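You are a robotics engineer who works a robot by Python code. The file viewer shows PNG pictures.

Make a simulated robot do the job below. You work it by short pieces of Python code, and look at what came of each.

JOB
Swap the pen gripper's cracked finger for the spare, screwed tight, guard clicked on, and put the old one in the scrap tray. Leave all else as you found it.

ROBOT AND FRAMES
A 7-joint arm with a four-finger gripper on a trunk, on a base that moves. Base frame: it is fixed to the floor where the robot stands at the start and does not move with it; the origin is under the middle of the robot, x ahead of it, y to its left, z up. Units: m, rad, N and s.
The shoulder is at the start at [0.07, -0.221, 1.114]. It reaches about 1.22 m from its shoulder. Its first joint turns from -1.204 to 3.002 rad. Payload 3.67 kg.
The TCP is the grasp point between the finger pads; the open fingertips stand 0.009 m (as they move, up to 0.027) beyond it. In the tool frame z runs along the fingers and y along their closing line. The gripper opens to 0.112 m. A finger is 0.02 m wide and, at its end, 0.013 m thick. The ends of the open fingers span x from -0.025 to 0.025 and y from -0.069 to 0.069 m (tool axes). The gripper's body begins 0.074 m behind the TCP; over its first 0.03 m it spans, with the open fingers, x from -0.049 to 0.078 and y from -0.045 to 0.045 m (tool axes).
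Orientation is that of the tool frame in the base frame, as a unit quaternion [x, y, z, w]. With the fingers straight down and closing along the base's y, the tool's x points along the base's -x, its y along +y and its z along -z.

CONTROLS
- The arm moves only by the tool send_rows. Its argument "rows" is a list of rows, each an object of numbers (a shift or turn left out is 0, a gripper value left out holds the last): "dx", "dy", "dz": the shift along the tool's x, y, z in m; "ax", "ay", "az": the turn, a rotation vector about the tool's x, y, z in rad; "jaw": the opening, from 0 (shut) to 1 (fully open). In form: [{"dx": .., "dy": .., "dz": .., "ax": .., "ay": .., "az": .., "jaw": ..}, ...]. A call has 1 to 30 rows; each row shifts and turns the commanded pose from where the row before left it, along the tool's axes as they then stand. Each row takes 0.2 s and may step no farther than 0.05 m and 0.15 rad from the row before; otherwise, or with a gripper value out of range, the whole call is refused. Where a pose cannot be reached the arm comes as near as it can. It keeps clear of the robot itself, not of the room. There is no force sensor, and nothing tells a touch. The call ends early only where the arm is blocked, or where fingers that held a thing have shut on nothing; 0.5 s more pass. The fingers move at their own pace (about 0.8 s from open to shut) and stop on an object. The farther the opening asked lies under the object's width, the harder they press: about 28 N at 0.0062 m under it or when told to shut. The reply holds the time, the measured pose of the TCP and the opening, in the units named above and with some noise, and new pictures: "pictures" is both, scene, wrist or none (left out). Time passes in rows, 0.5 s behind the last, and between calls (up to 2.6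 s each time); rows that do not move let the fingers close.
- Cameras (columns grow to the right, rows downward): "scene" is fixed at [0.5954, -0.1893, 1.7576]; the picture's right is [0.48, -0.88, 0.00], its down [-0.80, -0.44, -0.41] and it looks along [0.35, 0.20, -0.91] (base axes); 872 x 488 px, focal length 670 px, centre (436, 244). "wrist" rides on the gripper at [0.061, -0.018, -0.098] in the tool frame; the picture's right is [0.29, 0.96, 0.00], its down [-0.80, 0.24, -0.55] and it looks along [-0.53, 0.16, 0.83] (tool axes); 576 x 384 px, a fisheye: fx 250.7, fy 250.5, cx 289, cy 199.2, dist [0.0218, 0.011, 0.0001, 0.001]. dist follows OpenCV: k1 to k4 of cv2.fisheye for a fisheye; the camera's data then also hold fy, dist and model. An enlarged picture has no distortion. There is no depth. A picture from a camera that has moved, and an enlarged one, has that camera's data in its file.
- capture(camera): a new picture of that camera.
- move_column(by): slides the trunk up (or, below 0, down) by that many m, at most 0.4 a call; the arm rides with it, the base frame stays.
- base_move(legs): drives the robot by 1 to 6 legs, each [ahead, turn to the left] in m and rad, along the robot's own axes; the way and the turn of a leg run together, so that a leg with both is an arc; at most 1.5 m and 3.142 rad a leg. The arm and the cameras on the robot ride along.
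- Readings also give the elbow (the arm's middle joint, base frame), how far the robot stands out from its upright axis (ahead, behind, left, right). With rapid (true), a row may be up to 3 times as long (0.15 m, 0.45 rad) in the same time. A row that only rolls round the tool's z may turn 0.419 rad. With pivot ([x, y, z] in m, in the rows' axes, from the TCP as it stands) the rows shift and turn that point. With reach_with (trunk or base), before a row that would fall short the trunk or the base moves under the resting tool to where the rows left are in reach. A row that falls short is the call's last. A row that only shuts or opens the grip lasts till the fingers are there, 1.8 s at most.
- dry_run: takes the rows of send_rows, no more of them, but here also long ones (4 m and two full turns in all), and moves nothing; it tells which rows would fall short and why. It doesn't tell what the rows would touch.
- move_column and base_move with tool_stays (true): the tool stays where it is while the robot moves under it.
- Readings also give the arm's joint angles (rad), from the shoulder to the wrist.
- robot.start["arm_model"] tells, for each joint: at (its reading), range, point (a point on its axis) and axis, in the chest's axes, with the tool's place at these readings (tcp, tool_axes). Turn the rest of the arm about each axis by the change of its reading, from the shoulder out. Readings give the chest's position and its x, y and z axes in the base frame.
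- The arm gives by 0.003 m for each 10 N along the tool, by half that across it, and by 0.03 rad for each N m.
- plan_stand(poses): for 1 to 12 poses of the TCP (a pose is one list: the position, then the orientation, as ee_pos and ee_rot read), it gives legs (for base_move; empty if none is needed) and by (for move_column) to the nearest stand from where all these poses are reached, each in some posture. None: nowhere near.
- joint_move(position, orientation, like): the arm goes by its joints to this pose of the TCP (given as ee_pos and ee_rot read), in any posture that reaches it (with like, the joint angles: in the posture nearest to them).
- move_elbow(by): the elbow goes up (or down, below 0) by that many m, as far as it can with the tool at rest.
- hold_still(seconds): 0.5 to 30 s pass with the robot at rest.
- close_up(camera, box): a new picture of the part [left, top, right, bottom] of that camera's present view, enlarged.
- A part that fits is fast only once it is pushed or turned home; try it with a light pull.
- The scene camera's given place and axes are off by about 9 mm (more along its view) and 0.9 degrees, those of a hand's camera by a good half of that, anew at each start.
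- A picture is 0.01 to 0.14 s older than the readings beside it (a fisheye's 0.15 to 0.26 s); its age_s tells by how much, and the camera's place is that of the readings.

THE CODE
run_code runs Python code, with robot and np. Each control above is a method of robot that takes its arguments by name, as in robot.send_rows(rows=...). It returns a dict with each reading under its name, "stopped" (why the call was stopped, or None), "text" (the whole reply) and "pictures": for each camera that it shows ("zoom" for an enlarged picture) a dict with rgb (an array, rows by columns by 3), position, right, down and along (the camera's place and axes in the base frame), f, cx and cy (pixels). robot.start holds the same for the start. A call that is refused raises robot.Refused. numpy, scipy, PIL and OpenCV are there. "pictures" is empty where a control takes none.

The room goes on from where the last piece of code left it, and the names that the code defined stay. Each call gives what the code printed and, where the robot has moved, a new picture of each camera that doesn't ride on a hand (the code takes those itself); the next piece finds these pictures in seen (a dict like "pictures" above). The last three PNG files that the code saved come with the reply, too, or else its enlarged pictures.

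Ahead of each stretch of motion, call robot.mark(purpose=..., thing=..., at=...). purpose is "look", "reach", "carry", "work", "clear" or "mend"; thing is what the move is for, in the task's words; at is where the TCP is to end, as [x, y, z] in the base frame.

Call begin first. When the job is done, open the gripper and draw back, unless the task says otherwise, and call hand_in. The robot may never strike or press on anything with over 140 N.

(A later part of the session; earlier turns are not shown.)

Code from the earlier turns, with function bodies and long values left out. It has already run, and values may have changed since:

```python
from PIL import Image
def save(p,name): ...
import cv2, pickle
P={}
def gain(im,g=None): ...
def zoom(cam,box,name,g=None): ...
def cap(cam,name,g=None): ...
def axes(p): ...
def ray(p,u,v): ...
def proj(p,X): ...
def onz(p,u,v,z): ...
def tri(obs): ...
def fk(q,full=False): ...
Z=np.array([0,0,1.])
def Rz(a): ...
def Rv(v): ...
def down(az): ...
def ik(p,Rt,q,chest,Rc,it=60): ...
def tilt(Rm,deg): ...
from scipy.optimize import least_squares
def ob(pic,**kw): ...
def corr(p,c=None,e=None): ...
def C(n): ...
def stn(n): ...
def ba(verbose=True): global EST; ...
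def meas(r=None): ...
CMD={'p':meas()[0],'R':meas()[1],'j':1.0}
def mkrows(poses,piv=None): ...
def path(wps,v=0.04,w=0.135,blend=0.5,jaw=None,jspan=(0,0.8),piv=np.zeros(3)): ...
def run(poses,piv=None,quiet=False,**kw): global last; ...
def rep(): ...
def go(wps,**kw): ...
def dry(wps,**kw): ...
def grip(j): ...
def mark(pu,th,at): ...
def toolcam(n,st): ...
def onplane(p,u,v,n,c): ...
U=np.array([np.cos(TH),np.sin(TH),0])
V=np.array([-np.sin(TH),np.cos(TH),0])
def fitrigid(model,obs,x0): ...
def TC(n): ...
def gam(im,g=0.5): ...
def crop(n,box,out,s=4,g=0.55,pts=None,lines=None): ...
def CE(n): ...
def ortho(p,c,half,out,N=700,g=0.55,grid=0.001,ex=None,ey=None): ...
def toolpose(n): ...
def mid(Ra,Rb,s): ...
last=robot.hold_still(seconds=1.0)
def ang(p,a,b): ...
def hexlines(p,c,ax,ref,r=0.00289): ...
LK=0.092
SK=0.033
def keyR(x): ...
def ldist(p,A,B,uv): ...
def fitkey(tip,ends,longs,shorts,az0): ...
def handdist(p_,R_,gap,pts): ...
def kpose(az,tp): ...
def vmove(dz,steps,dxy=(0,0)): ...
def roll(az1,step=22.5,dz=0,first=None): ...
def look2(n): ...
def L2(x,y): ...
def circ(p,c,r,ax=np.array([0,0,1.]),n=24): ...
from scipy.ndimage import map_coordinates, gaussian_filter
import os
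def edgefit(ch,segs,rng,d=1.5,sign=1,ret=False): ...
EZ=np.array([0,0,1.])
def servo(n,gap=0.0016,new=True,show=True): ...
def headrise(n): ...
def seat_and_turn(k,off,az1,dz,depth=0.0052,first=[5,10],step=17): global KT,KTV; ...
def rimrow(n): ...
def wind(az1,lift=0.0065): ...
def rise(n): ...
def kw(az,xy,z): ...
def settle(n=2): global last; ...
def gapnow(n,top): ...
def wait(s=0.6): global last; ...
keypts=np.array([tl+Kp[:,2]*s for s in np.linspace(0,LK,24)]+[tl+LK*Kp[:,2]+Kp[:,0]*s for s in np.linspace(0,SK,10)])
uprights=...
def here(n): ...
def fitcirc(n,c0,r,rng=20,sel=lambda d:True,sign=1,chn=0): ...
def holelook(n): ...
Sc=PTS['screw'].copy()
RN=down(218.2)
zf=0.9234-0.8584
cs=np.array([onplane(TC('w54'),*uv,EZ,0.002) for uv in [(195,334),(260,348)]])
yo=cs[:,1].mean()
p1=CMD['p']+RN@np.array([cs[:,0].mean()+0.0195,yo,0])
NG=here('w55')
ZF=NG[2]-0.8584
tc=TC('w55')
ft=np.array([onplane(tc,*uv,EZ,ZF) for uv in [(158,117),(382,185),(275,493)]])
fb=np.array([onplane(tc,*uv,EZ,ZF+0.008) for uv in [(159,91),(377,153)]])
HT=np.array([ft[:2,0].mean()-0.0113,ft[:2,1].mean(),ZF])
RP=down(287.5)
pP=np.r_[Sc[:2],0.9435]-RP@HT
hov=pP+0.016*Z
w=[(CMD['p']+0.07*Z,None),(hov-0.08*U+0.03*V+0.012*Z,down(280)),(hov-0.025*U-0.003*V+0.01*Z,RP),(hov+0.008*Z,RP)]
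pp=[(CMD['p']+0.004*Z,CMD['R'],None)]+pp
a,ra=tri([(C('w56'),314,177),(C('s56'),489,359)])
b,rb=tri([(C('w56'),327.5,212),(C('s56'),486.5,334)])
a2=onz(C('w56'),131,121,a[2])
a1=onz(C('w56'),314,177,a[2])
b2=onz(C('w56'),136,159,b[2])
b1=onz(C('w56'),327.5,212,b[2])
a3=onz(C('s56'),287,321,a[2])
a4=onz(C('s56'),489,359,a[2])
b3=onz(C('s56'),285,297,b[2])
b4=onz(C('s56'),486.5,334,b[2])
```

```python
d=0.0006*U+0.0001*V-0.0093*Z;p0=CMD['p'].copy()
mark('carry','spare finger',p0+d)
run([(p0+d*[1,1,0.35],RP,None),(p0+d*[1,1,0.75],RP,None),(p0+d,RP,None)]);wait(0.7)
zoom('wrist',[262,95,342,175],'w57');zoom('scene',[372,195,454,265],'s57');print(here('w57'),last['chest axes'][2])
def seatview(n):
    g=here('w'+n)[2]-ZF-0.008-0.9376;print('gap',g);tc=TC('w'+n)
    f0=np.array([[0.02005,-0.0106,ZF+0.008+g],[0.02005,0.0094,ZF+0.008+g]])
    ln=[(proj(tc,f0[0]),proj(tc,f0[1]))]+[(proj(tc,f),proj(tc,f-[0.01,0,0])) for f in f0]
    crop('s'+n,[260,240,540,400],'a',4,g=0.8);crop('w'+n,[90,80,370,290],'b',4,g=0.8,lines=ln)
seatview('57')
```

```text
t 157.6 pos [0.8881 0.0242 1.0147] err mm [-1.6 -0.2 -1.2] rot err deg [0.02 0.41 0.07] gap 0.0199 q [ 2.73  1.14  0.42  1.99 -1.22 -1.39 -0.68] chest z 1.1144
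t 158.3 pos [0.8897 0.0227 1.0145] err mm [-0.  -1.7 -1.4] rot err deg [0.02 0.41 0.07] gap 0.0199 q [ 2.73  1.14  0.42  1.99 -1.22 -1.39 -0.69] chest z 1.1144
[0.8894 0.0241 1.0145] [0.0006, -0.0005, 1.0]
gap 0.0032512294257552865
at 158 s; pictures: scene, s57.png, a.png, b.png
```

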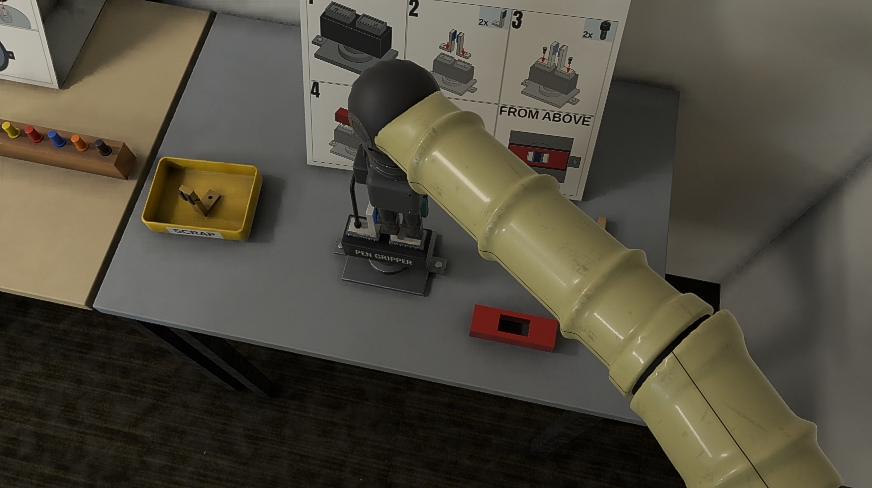

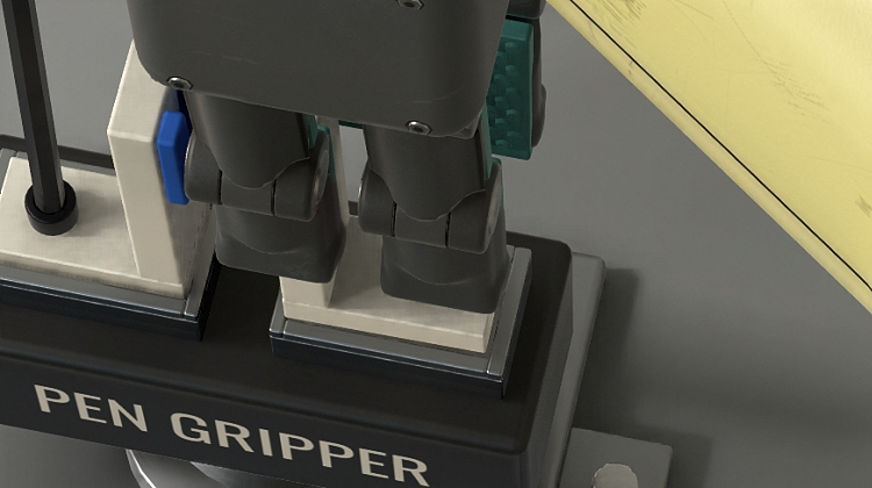

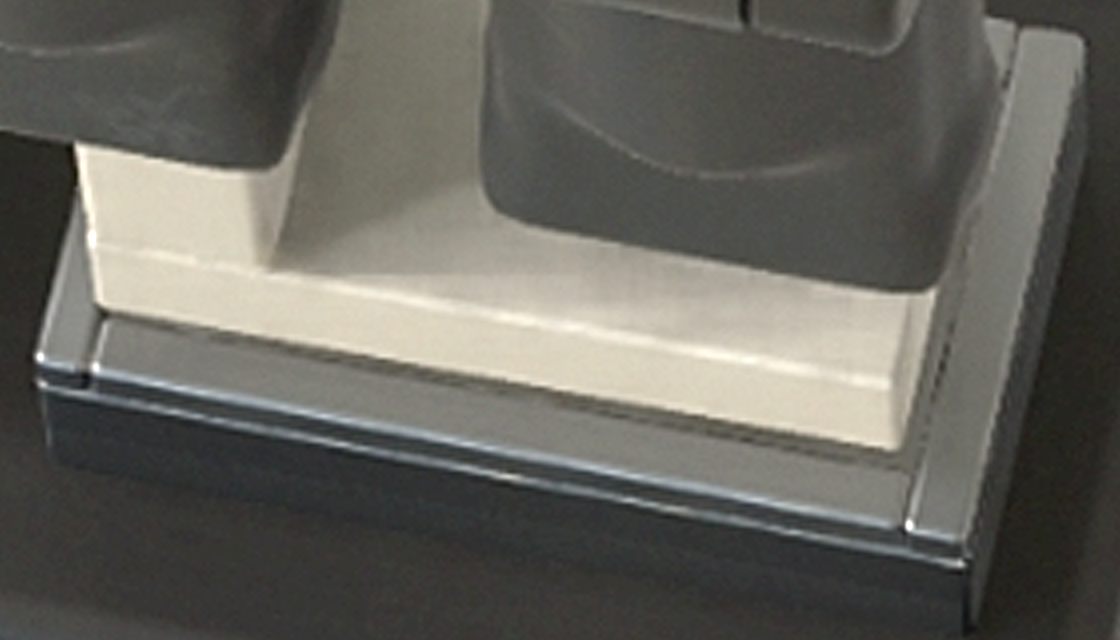

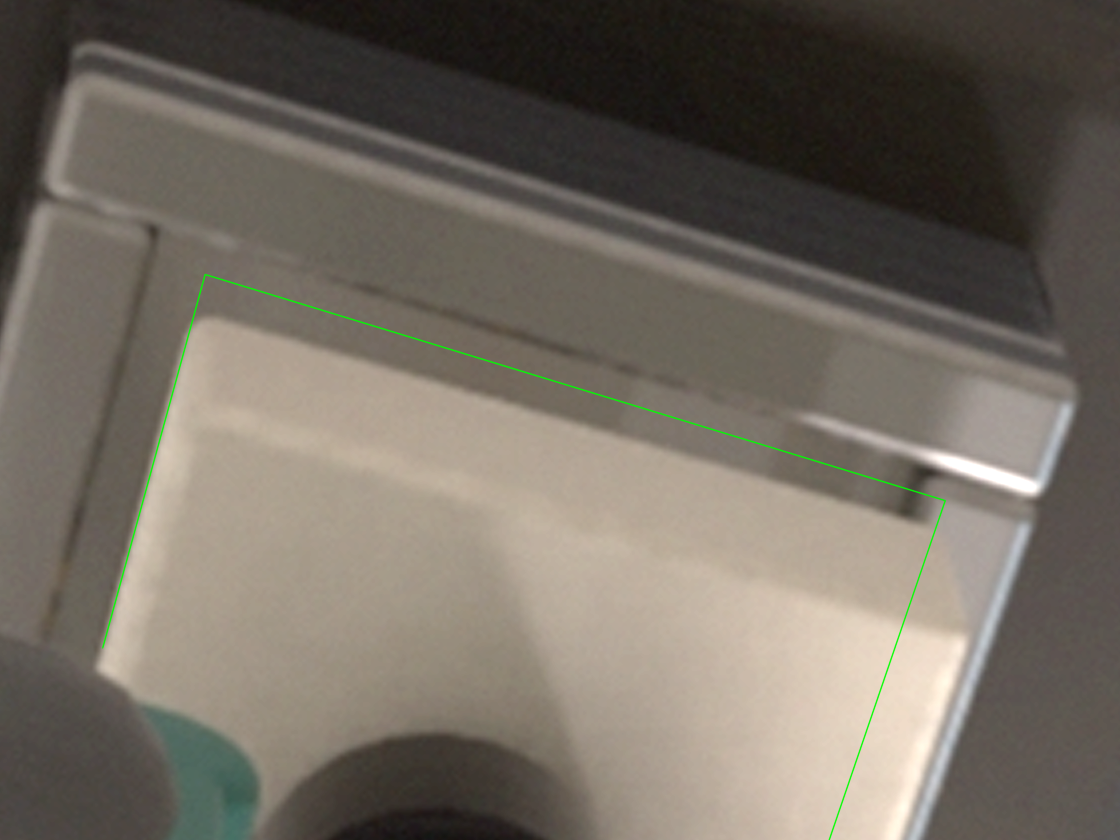

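```python
a,ra=tri([(C('w57'),90+924/4,80+464/4),(C('s57'),489,359)]);b,rb=tri([(C('w57'),327.5,212),(C('s57'),260+900/4,240+451/4)])
print(ra,rb,'d u,v,z',(a-b)@U,(a-b)@V,(a-b)[2])
d=0.00115*U-0.0005*V-0.0012*Z;p0=CMD['p'].copy()
mark('carry','spare finger',p0+d)
run([(p0+d*[1,1,0.3],RP,None),(p0+d,RP,None)]);wait(0.8)
zoom('wrist',[262,95,342,175],'w58');zoom('scene',[372,195,454,265],'s58');print(here('w58'),last['chest axes'][2]);seatview('58')
```

```text
[0.0004 0.0004] [0.0003 0.0003] d u,v,z 0.0005122796617647277 -0.00048230935180325796 -0.003879322642858174
t 158.9 pos [0.8897 0.0234 1.0142] err mm [-1.3 -0.8 -0.5] rot err deg [ 0.02  0.41 -0.09] gap 0.0199 q [ 2.72  1.14  0.42  1.99 -1.22 -1.39 -0.69] chest z 1.1144
t 159.7 pos [0.891  0.0236 1.0132] err mm [ 0.  -0.6 -1.5] rot err deg [ 0.04  0.25 -0.09] gap 0.0199 q [ 2.72  1.13  0.42  1.99 -1.22 -1.38 -0.69] chest z 1.1144
[0.8906 0.024  1.0135] [0.0007, -0.0005, 1.0]
gap 0.0022676155608122306
at 160 s; pictures: scene, s58.png, a.png, b.png
```

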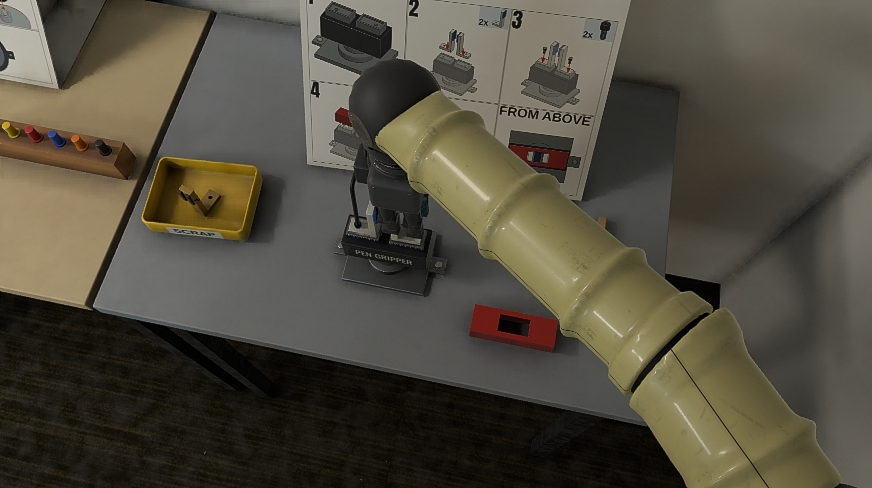

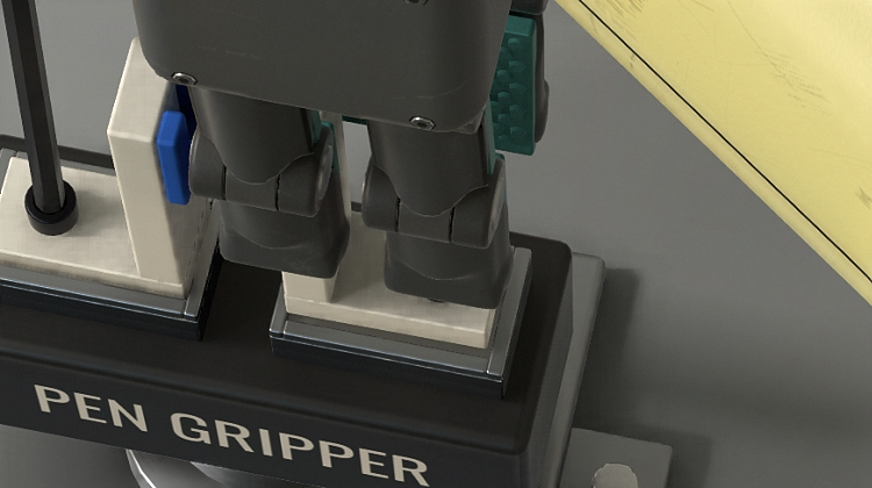

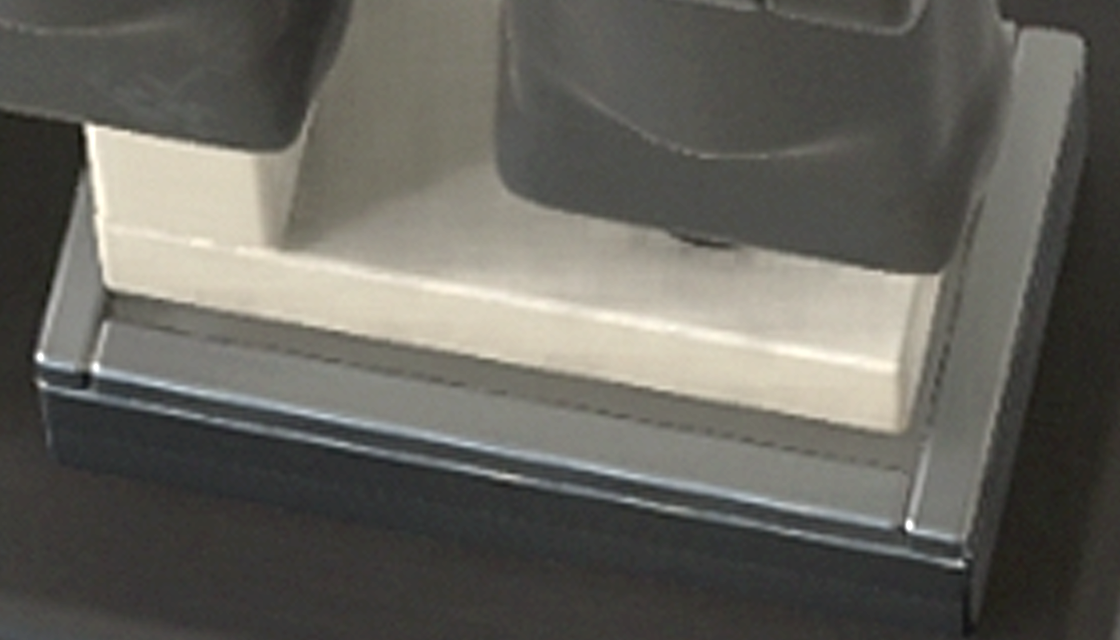

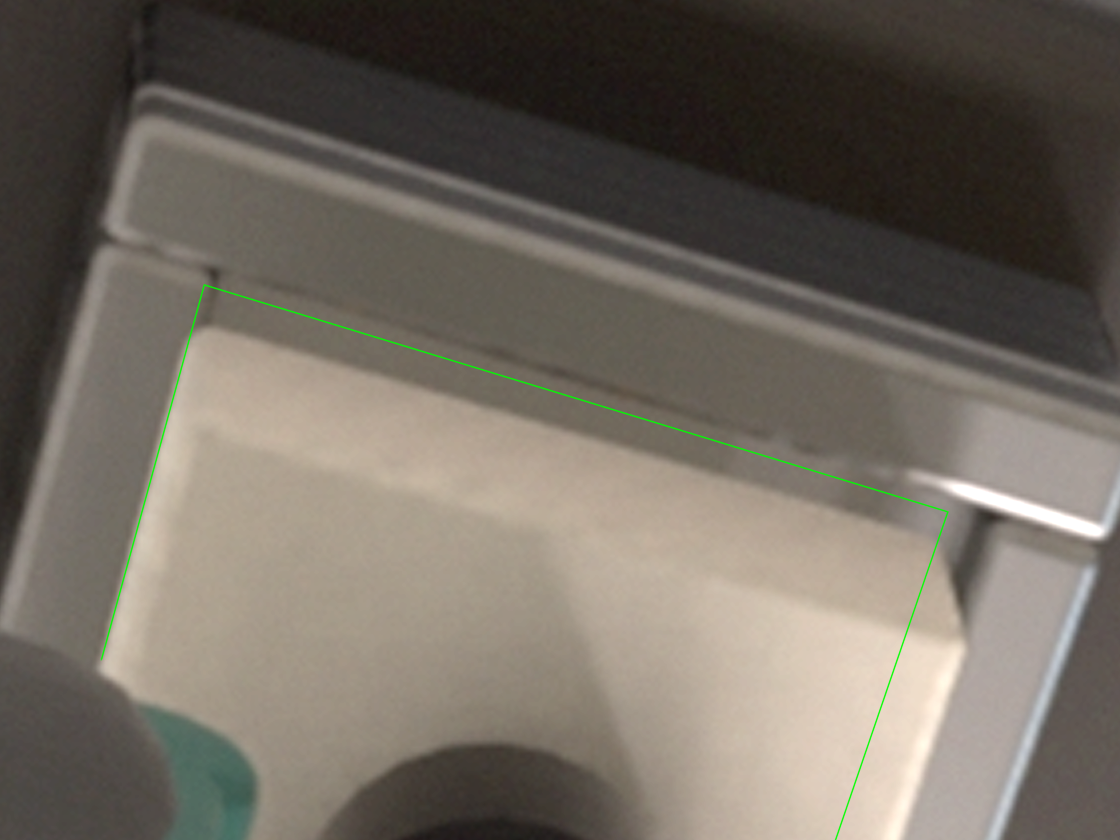

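```python
def shift(n0,n1,box,m=25):
    l,t,r,b=box;f=lambda n:gaussian_filter(P[n]['rgb'].astype(np.float32).mean(2),0.8)
    c=cv2.matchTemplate(f(n1)[t-m:b+m,l-m:r+m],f(n0)[t:b,l:r],cv2.TM_CCOEFF_NORMED);j,i=np.unravel_index(c.argmax(),c.shape)
    sp=lambda a,b_,c_:0.5*(a-c_)/(a-2*b_+c_)
    return np.array([i-m+sp(*c[j,i-1:i+2]),j-m+sp(*c[j-1:j+2,i])]),c.max()
for i in range(4):
    last=robot.hold_still(seconds=0.5);zoom('wrist',[262,95,342,175],'tmp');os.remove('tmp.png');print(last['time_s'],shift('w58','tmp',(100,75,200,150)),last['chest axes'][2],last['joint angles'])
```

```text
160.2 (array([-0.1103, -0.1727]), np.float32(0.9982175)) [0.0007, -0.0005, 1.0] [2.723, 1.134, 0.417, 1.986, -1.215, -1.382, -0.688]
160.7 (array([-0.1112, -0.1969]), np.float32(0.9979866)) [0.0007, -0.0005, 1.0] [2.723, 1.134, 0.417, 1.986, -1.215, -1.382, -0.688]
161.2 (array([-0.1747, -0.2107]), np.float32(0.99761784)) [0.0007, -0.0005, 1.0] [2.723, 1.134, 0.417, 1.986, -1.215, -1.382, -0.688]
161.8 (array([-0.2307, -0.2207]), np.float32(0.99714124)) [0.0007, -0.0005, 1.0] [2.723, 1.134, 0.417, 1.986, -1.215, -1.382, -0.688]
at 162 s; pictures: scene, 329_zoom.png, 331_zoom.png, 333_zoom.png
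```

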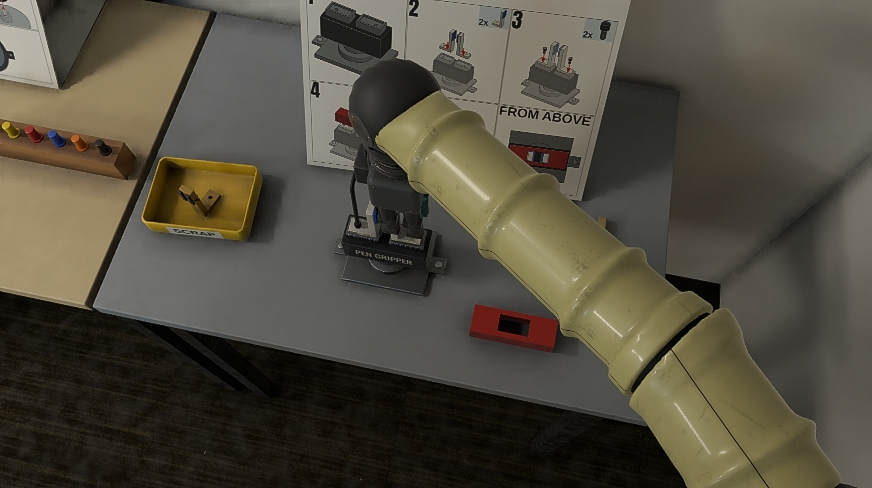

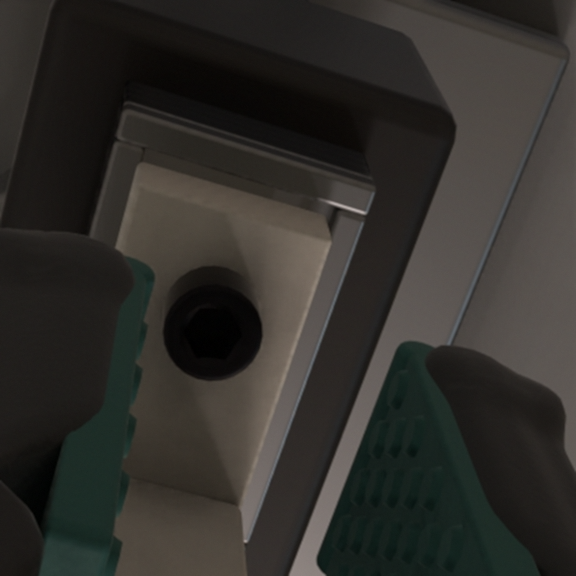

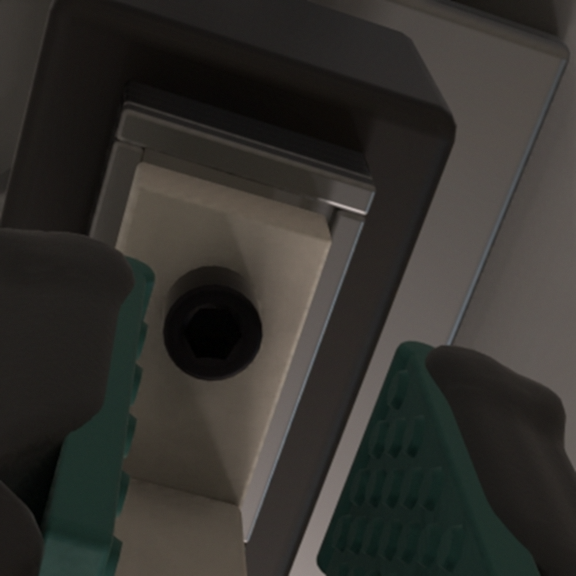

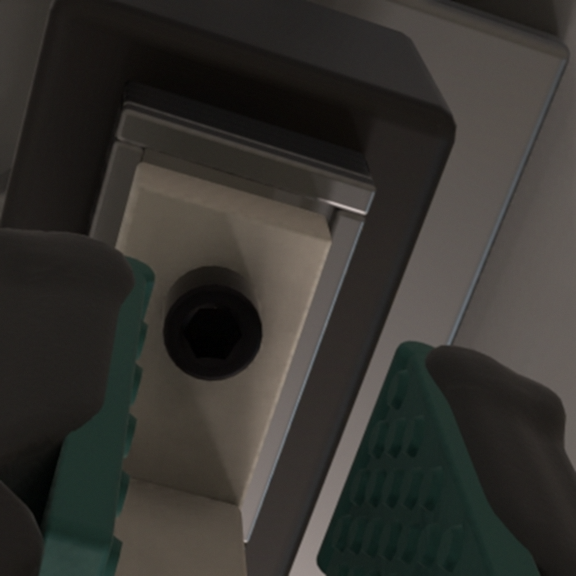

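```python
d=-0.00015*U-0.0057*Z;p0=CMD['p'].copy()
mark('carry','spare finger',p0+d)
run([(p0+d*[1,1,s],RP,None) for s in (0.2,0.4,0.6,0.8,1)]);wait(0.6)
zoom('wrist',[262,95,342,175],'w59');zoom('scene',[372,195,454,265],'s59');print(here('w59'),last['chest axes'][2]);seatview('59')
```

```text
t 163.0 pos [0.8902 0.0248 1.0092] err mm [-0.6  0.6  0.2] rot err deg [ 0.02  0.41 -0.09] gap 0.0199 q [ 2.72  1.13  0.42  1.99 -1.22 -1.38 -0.69] chest z 1.1144
t 163.6 pos [0.8901 0.0249 1.0092] err mm [-0.7  0.7  0.2] rot err deg [ 0.11  0.34 -0.09] gap 0.0199 q [ 2.72  1.13  0.42  1.99 -1.22 -1.38 -0.69] chest z 1.1144
[0.89   0.0249 1.009 ] [0.0004, -0.0005, 1.0]
gap -0.002238776661591335
at 164 s; pictures: scene, s59.png, a.png, b.png
```

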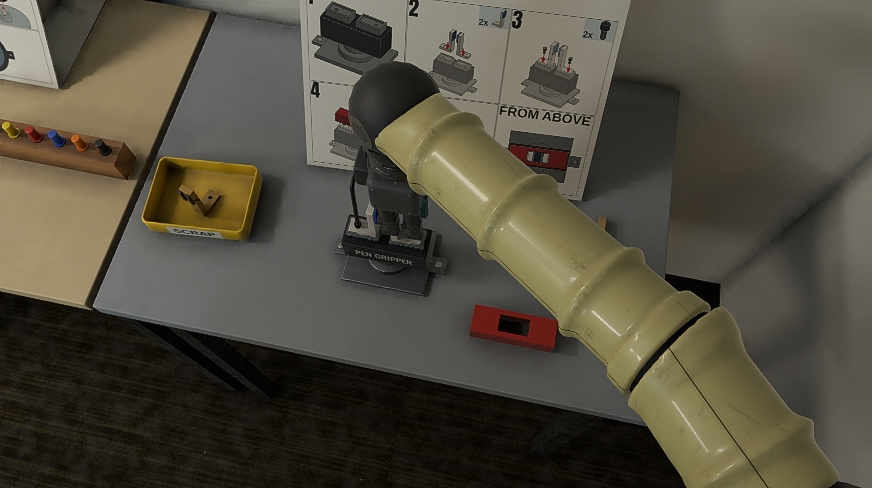

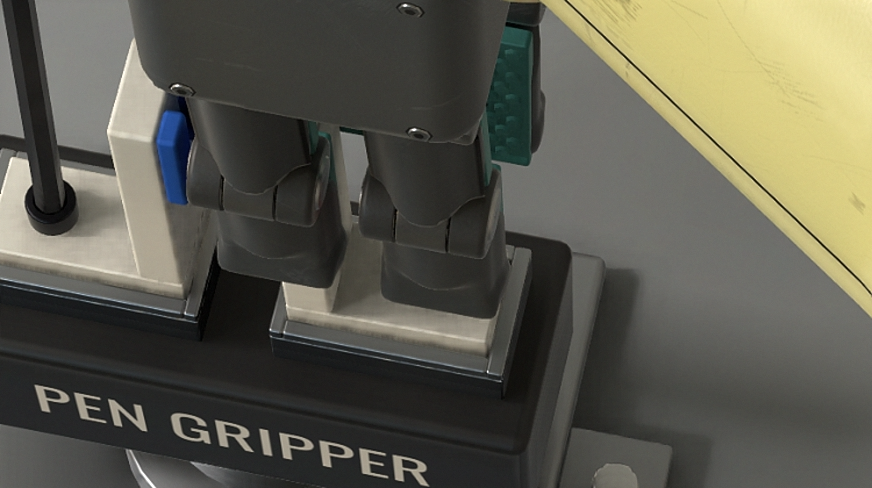

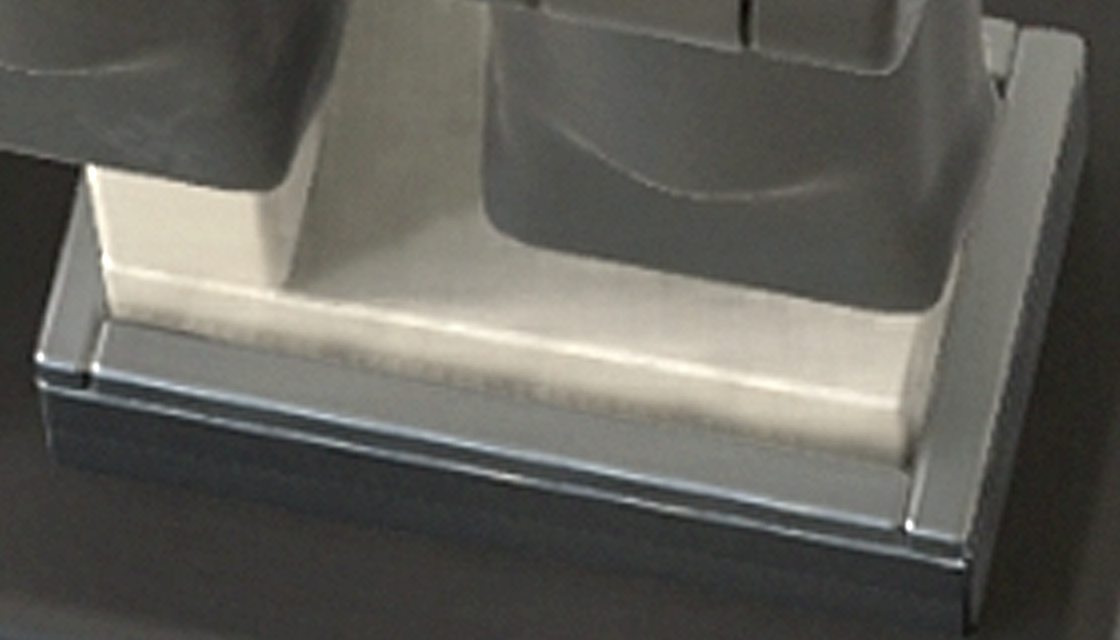

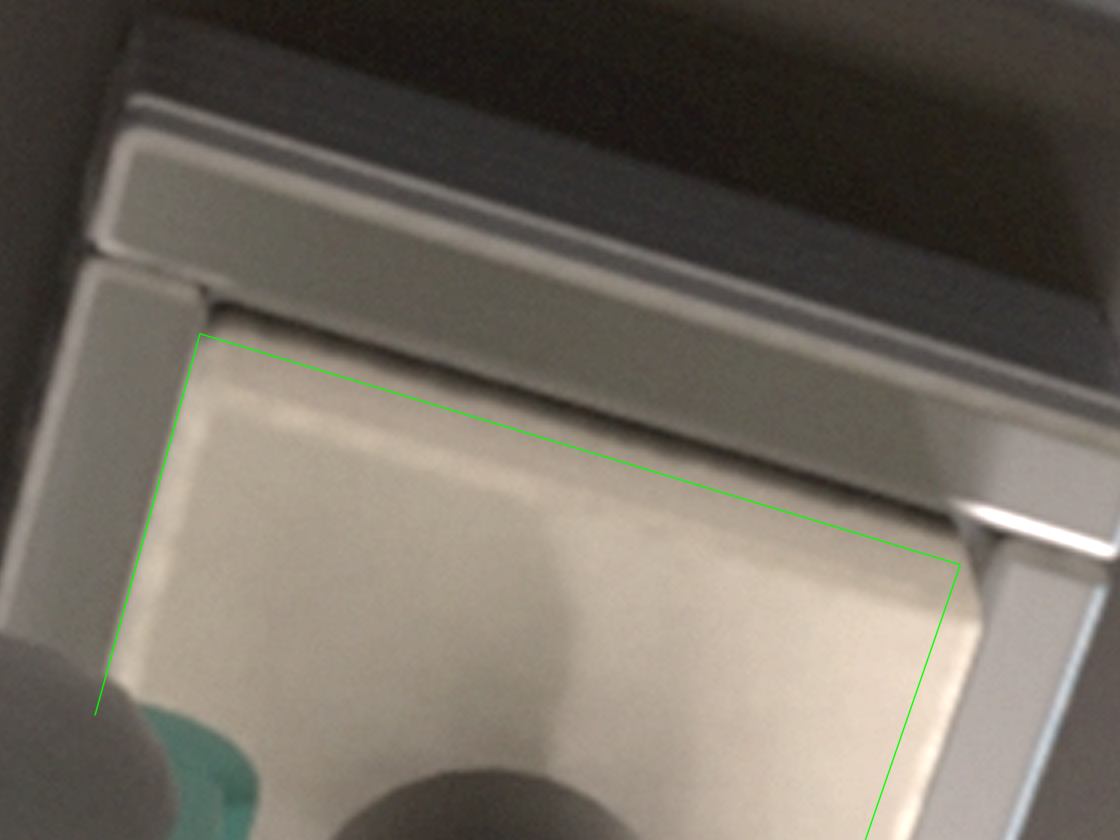

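```python
SLc=Sc+0.076*V;tipL=SLc-0.0034*Z;print(SLc,onz(C('s47k'),300.5,290,Sc[2]))
K=fitkey(tipL,[(C('s47k'),(304,55)),(C('w42'),(222,438))],[(C('s47k'),(283.5,190)),(C('w42'),(269,250))],[(C('s47k'),(286,120)),(C('w42'),(250,370))],17)
print(tipL+LK*K[:,2])
mark('clear','spare finger',CMD['p']+0.06*Z)
grip(0.27)
CMD['p']=CMD['p']+[-0.0002,0,-0.0012]
go([(CMD['p']+0.035*Z,None)],v=0.02)
zoom('wrist',[252,60,352,160],'w60');zoom('scene',[372,195,454,265],'s60');zoom('scene',[320,150,465,275],'s60k');
```

```text
[0.8695 0.0886 0.949 ] [0.8691 0.0879 0.949 ]
res [ 2.  -0.3  1.7 -0.7 -2.9  2.2  0.4 -0.7] deg [-1.6809  6.3684 17.6994]
[0.8797 0.0913 1.037 ]
t 164.1 pos [0.8921 0.0243 1.0077] err mm [ 1.3  0.1 -1.3] rot err deg [0.23 0.12 0.07] gap 0.0304 q [ 2.72  1.14  0.41  1.99 -1.23 -1.37 -0.68] chest z 1.1144
t 165.2 pos [0.8917 0.0254 1.0429] err mm [1.1 1.2 0.1] rot err deg [0.23 0.12 0.07] gap 0.0304 q [ 2.76  1.13  0.44  1.97 -1.19 -1.42 -0.7 ] chest z 1.1142
at 165 s; pictures: scene, w60.png, s60.png, s60k.png
```

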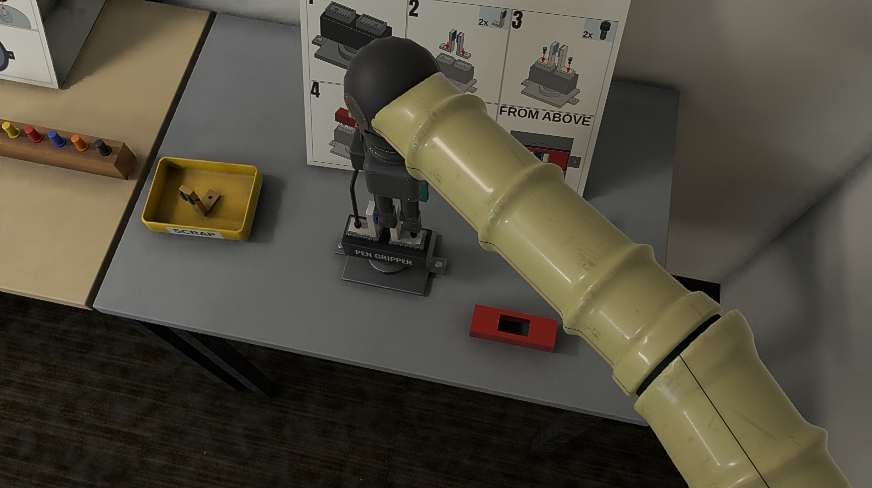

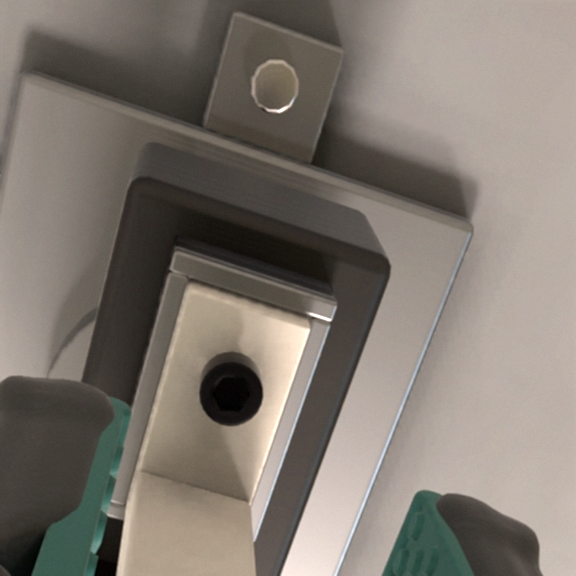

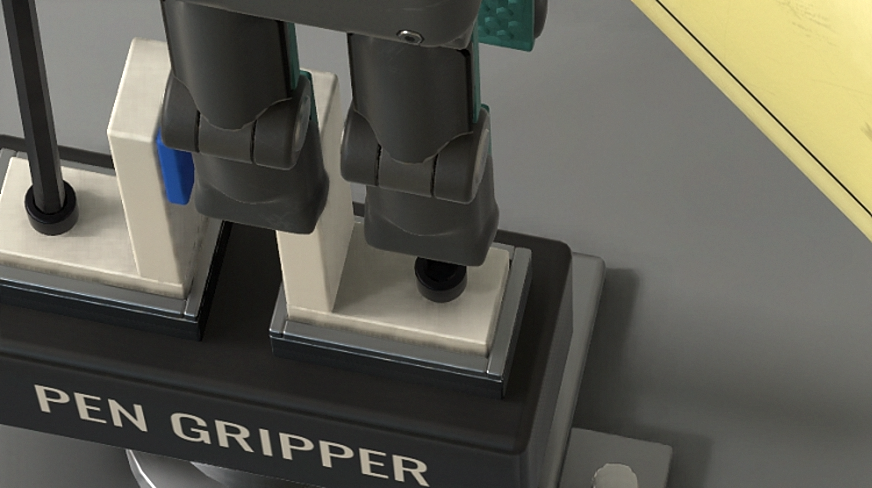

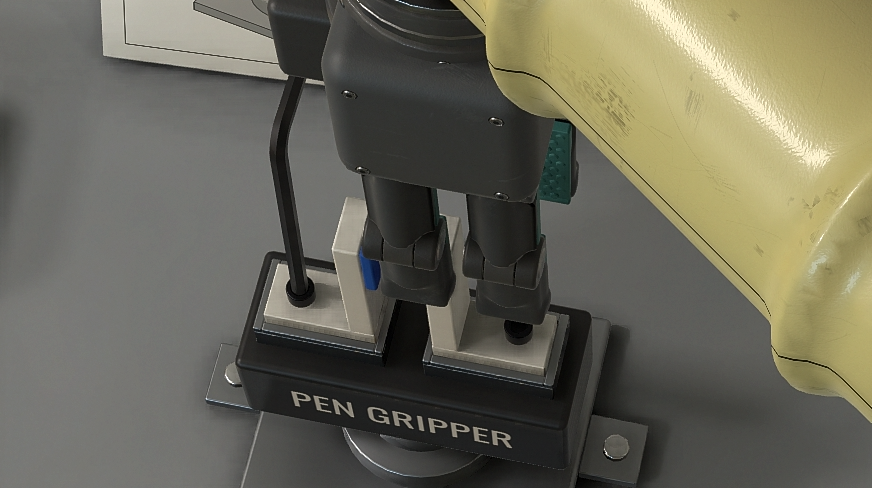

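```python
ims=[]
for i in range(4):
    zoom('wrist',[262+i*.3,98,322+i*.3,158],'tmp');c=onz(C('w60'),231,393.5,0.953);ims.append(ortho(C('tmp'),c,0.007,None,g=0.5,grid=0).astype(float))
os.remove('tmp.png')
Image.fromarray(np.clip(np.mean(ims,0)*2.2,0,255).astype(np.uint8)).save('a.png');print(c)
KT=np.array([0.012,-0.0002,0.0985])
RT=np.array([-K[:,0],K[:,1],-K[:,2]]).T;pT=tipL-RT@KT
keypts=np.array([tipL+K[:,2]*s for s in np.linspace(0,LK,24)]+[tipL+LK*K[:,2]+K[:,0]*s for s in np.linspace(0,SK,10)])
CMD['p']=CMD['p']+[0.0005,0.0005,0]
w=[(CMD['p']+0.036*Z+0.008*V,mid(CMD['R'],RT,0.2)),(pT+0.04*K[:,2],RT)]
pp=path(w,v=0.02)+[(pT+s*K[:,2],RT,None) for s in (0.03,0.016,0.005,0)]
dd=[round(float(handdist(a,b,0.03,keypts)),4) for a,b,_ in pp];print(dd,min(handdist(a,b,0.03,uprights) for a,b,_ in pp));assert min(dd)>0.009
mark('reach','hex key',pT);run(pp);wait(0.5)
zoom('wrist',[205,80,385,280],'w61');print(here('w61')-pT)
```

```text
[0.8934 0.0165 0.953 ]
[0.0393, 0.0373, 0.033, 0.0265, 0.0195, 0.0147, 0.0144, 0.0151, 0.0159, 0.0166, 0.0179, 0.0214, 0.0237, 0.0171, 0.0148, 0.0148, 0.0148] 0.007793546254553228
t 169.0 pos [0.8918 0.094  1.0422] err mm [ 0.1 -1.3  0.1] rot err deg [ 0.29  0.26 -0.21] gap 0.0304 q [ 2.69  0.81  0.31  1.86 -0.86 -1.25  0.75] chest z 1.1145
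t 169.5 pos [0.8918 0.0945 1.0418] err mm [ 0.1 -0.8 -0.3] rot err deg [ 0.31  0.14 -0.21] gap 0.0304 q [ 2.69  0.81  0.31  1.86 -0.86 -1.25  0.75] chest z 1.1144
[ 0.0001 -0.0004 -0.0004]
at 169 s; pictures: scene, a.png, w61.png
```

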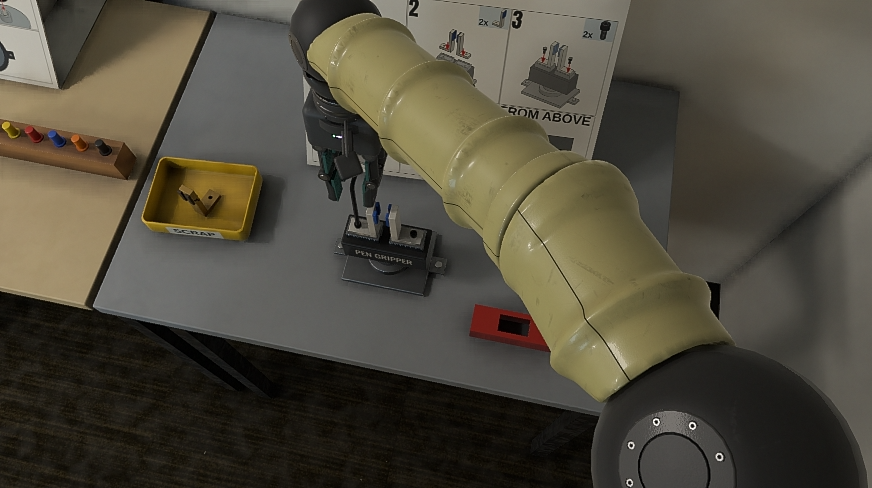

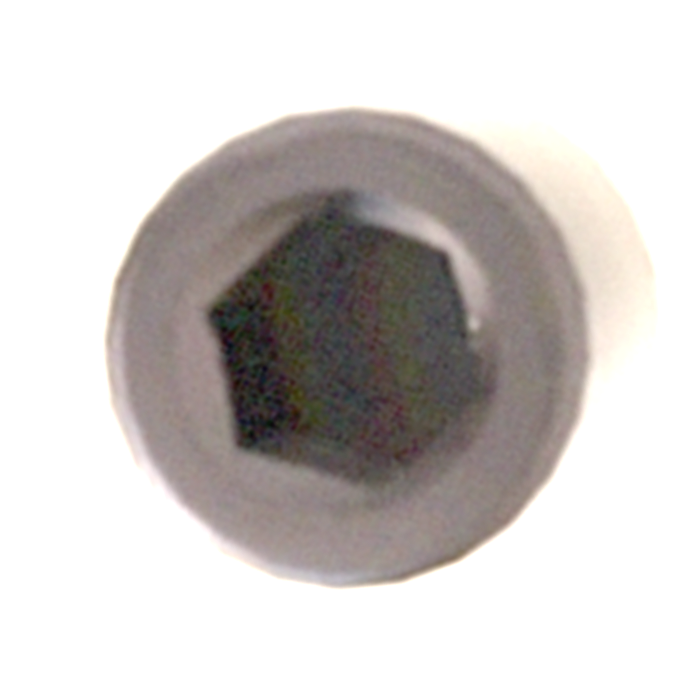

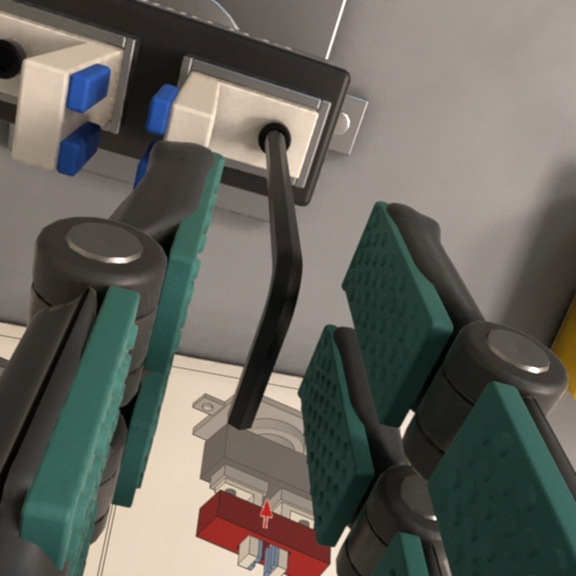

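```python
tc=TC('w61');tp=onplane(tc,274.5,139,EZ,0.0981-0.0034)+[0,0,0.0034];print(tp)
def ff(x):
    K_=Rv(x)@np.diag([-1,1,-1.]);top=tp+LK*K_[:,2];e=top+SK*K_[:,0]
    return list(proj(tc,e)-(240,421))+[ldist(tc,tp,top,(282.5,220)),ldist(tc,top,e,(272,320)),x[2]/0.02]
s=least_squares(ff,[0,0,0]);K_=Rv(s.x)@np.diag([-1,1,-1.]);print(np.degrees(s.x),s.fun,tp+LK*K_[:,2],tp+LK*K_[:,2]+SK*K_[:,0])
zoom('scene',[300,130,430,250],'s61')
assert np.abs(np.degrees(s.x)).max()<2
KT=np.array([tp[0],-0.0002,tp[2]])
p1=CMD['p']+RT@np.array([0,tp[1]+0.0003,0])
mark('reach','hex key',p1);run([(p1,RT,0.2),(p1,RT,0.0)])
tipc=CMD['p']+CMD['R']@KT
RV=down(197.5)
mark('carry','hex key',tipc-RV@KT+0.012*Z)
ST={'az':197.5,'tip':tipc.copy()}
pp=path([(tipc-RV@KT,RV)],piv=KT,w=0.045)+vmove(0.012,[0.2,0.55,1])
run(pp);wait(0.5);zoom('wrist',[260,85,325,150],'w62');zoom('scene',[300,130,430,250],'s62');print(here('w62')-CMD['p'])
```

```text
[ 0.012  -0.0006  0.0981]
[ 0.5585 -0.4725 -0.7602] [-0.4166 -0.8204 -1.4531  1.3461 -0.6634] [0.0128 0.0002 0.0061] [-0.0202  0.0007  0.0058]
t 170.5 pos [0.8914 0.0954 1.0421] err mm [-0.4  0.5 -0. ] rot err deg [ 0.18  0.24 -0.2 ] gap 0.0052 q [ 2.69  0.81  0.31  1.86 -0.86 -1.25  0.75] chest z 1.1144
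t 172.4 pos [0.8801 0.0905 1.0571] err mm [-0.9 -1.5  1. ] rot err deg [ 0.1   0.13 -0.01] gap 0.0052 q [ 2.78  0.82  0.28  1.94 -0.95 -1.18  0.82] chest z 1.1139
t 172.9 pos [0.8803 0.0903 1.0571] err mm [-0.7 -1.7  1. ] rot err deg [ 0.1   0.13 -0.01] gap 0.0052 q [ 2.78  0.82  0.28  1.94 -0.95 -1.18  0.82] chest z 1.114
[-0.0003 -0.0012  0.0006]
at 173 s; pictures: scene, s61.png, w62.png, s62.png
```

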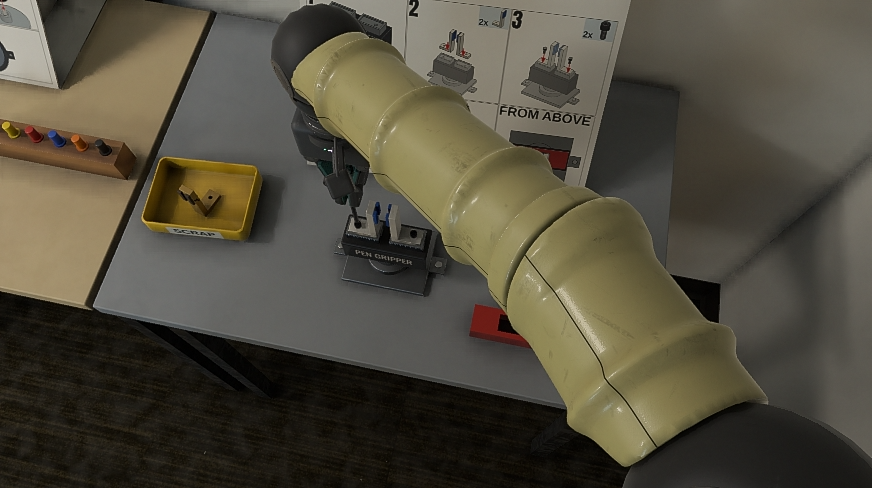

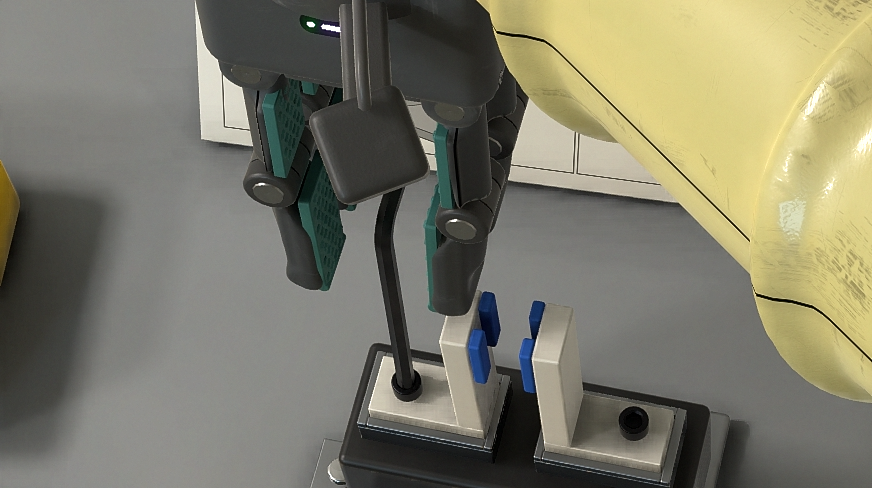

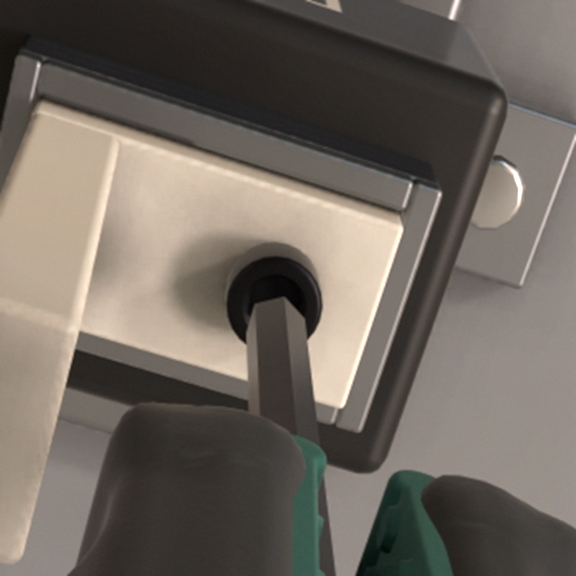

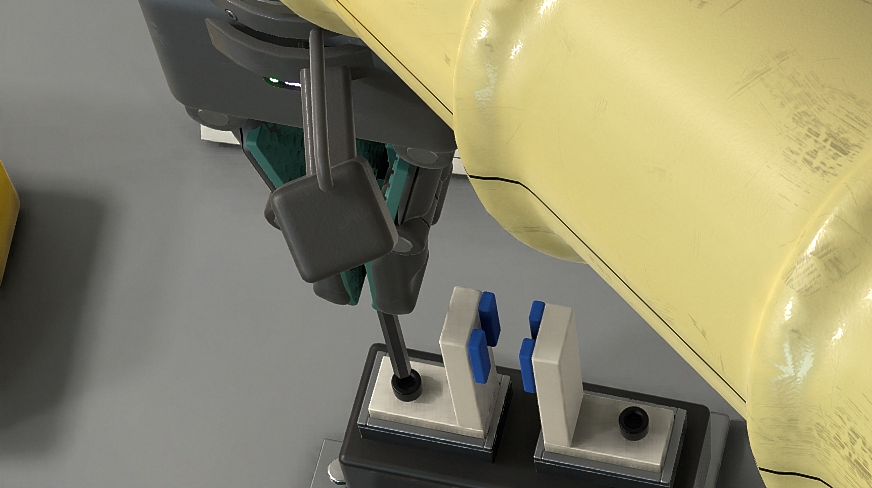

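```python
CMD['p']=CMD['p']+[-0.0002,-0.0007,0.0003]
KTV=np.array([KT[0],-0.0007,KT[2]]);k,_,_=servo('w62',gap=0.009,new=False,show=False);KTV=k.copy();KT=np.array([k[0]+0.0003,k[1]+0.0003,KT[2]])
CEN=np.array([0.8927,0.0162]);CL=(CMD['p']+CMD['R']@KT)[:2];A0=330.4
w=[kw(225,CL-0.026*U[:2]-0.006*V[:2],0.964),kw(300,CEN-0.026*U[:2]+0.006*V[:2],0.966),kw(A0,CEN,0.965)]
pp=path(w,v=0.015,w=0.14,blend=0.6,piv=KT)+[kpose(A0,np.r_[CEN,z]) for z in (0.9615,0.958,0.957)]
mark('carry','hex key',pp[-1][0]);run(pp);ST={'az':A0,'tip':np.r_[CEN,0.957]};wait(1.0)
RISE=0.004;ZH=0.9493
def aim(n):
    zoom('wrist',[260,85,325,150],n);os.remove(n+'.png');g=gapnow(n,ZH+RISE);print('gap',round(g*1e3,2),last['chest axes'][2])
    k,off,q=servo(n,gap=g,new=False);return k,off,q,g
k,off,q,g=aim('w63');look2('63b')
```

```text
w62 key [11.45 -0.51 98.1 ] off [-0.59  0.26] q 0.99 0.99
t 177.3 pos [0.884  0.0228 1.0552] err mm [1.6 1.  0.1] rot err deg [ 0.17  0.19 -0.2 ] gap 0.0052 q [ 2.68  1.21  0.6   1.98 -1.23 -1.53 -1.4 ] chest z 1.1141
t 178.3 pos [0.8839 0.0227 1.0552] err mm [1.5 0.9 0.1] rot err deg [ 0.03  0.11 -0.2 ] gap 0.0052 q [ 2.68  1.21  0.6   1.98 -1.23 -1.53 -1.4 ] chest z 1.1141
gap 3.33 [0.0006, -0.0005, 1.0]
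w63 key [11.54 -0.41 98.1 ] off [1.5 0.8] q 0.96 0.99
at 178 s; pictures: scene, Fw63.png, L63b.png
```

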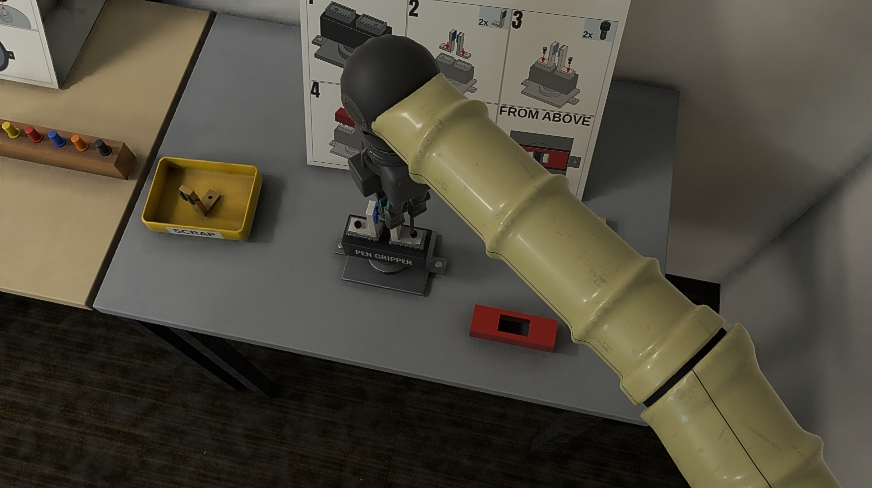

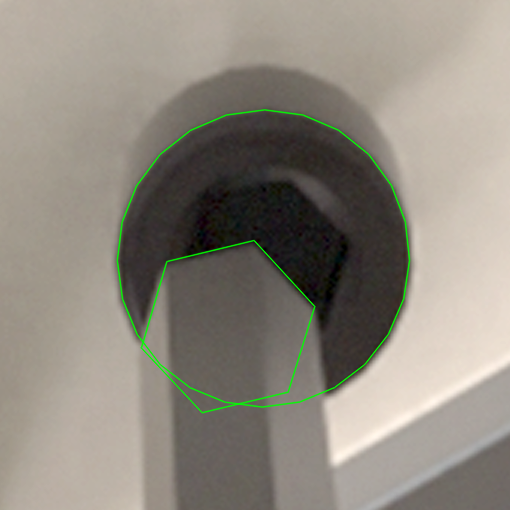

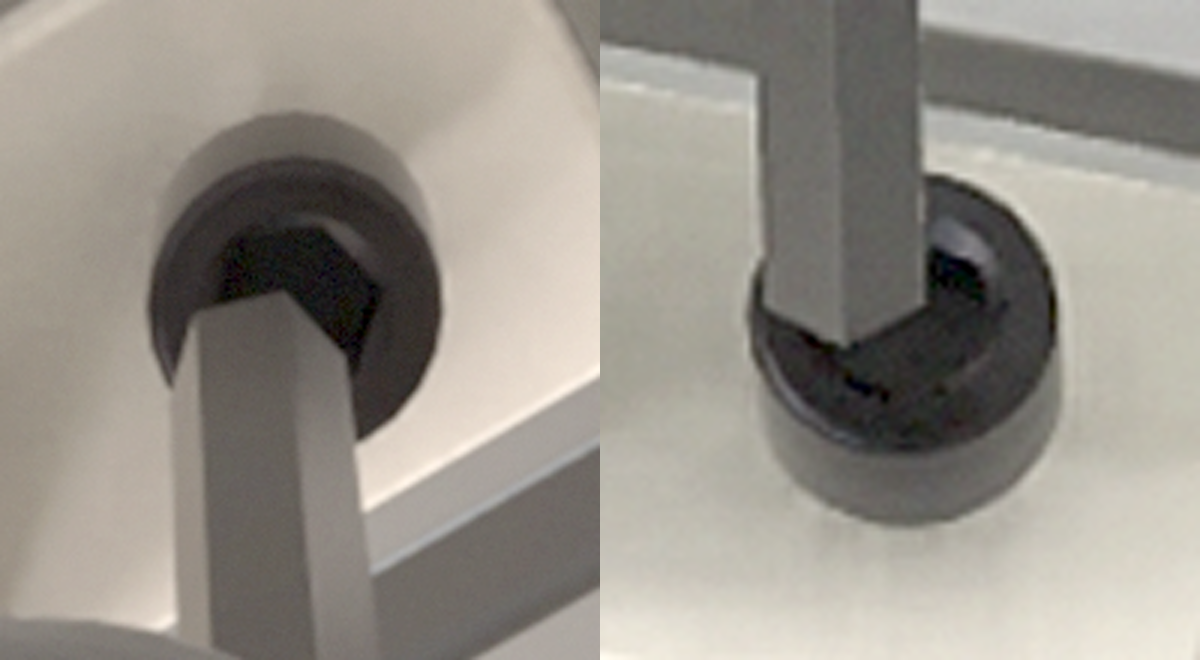

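```python
THING='screw of the spare finger'
o=CMD['R']@off
pp=vmove(-0.0004,[1],o[:2])+vmove(-0.0014,[1])
mark('work',THING,pp[-1][0]);run(pp);wait(0.5)
k,off,q,g=aim('w64');look2('64b')
```

```text
t 179.0 pos [0.884  0.0204 1.0527] err mm [ 0.7  0.  -0.6] rot err deg [ 0.17  0.19 -0.2 ] gap 0.0052 q [ 2.68  1.21  0.59  1.98 -1.23 -1.53 -1.4 ] chest z 1.1141
t 179.5 pos [0.884  0.0201 1.0529] err mm [ 0.7 -0.3 -0.4] rot err deg [ 0.03  0.11 -0.2 ] gap 0.0052 q [ 2.68  1.21  0.59  1.98 -1.23 -1.53 -1.4 ] chest z 1.1141
gap 1.35 [0.0006, -0.0005, 1.0]
w64 key [11.41 -0.43 98.1 ] off [ 0.74 -0.31] q 1.0 0.98
at 179 s; pictures: scene, Fw64.png, L64b.png
```

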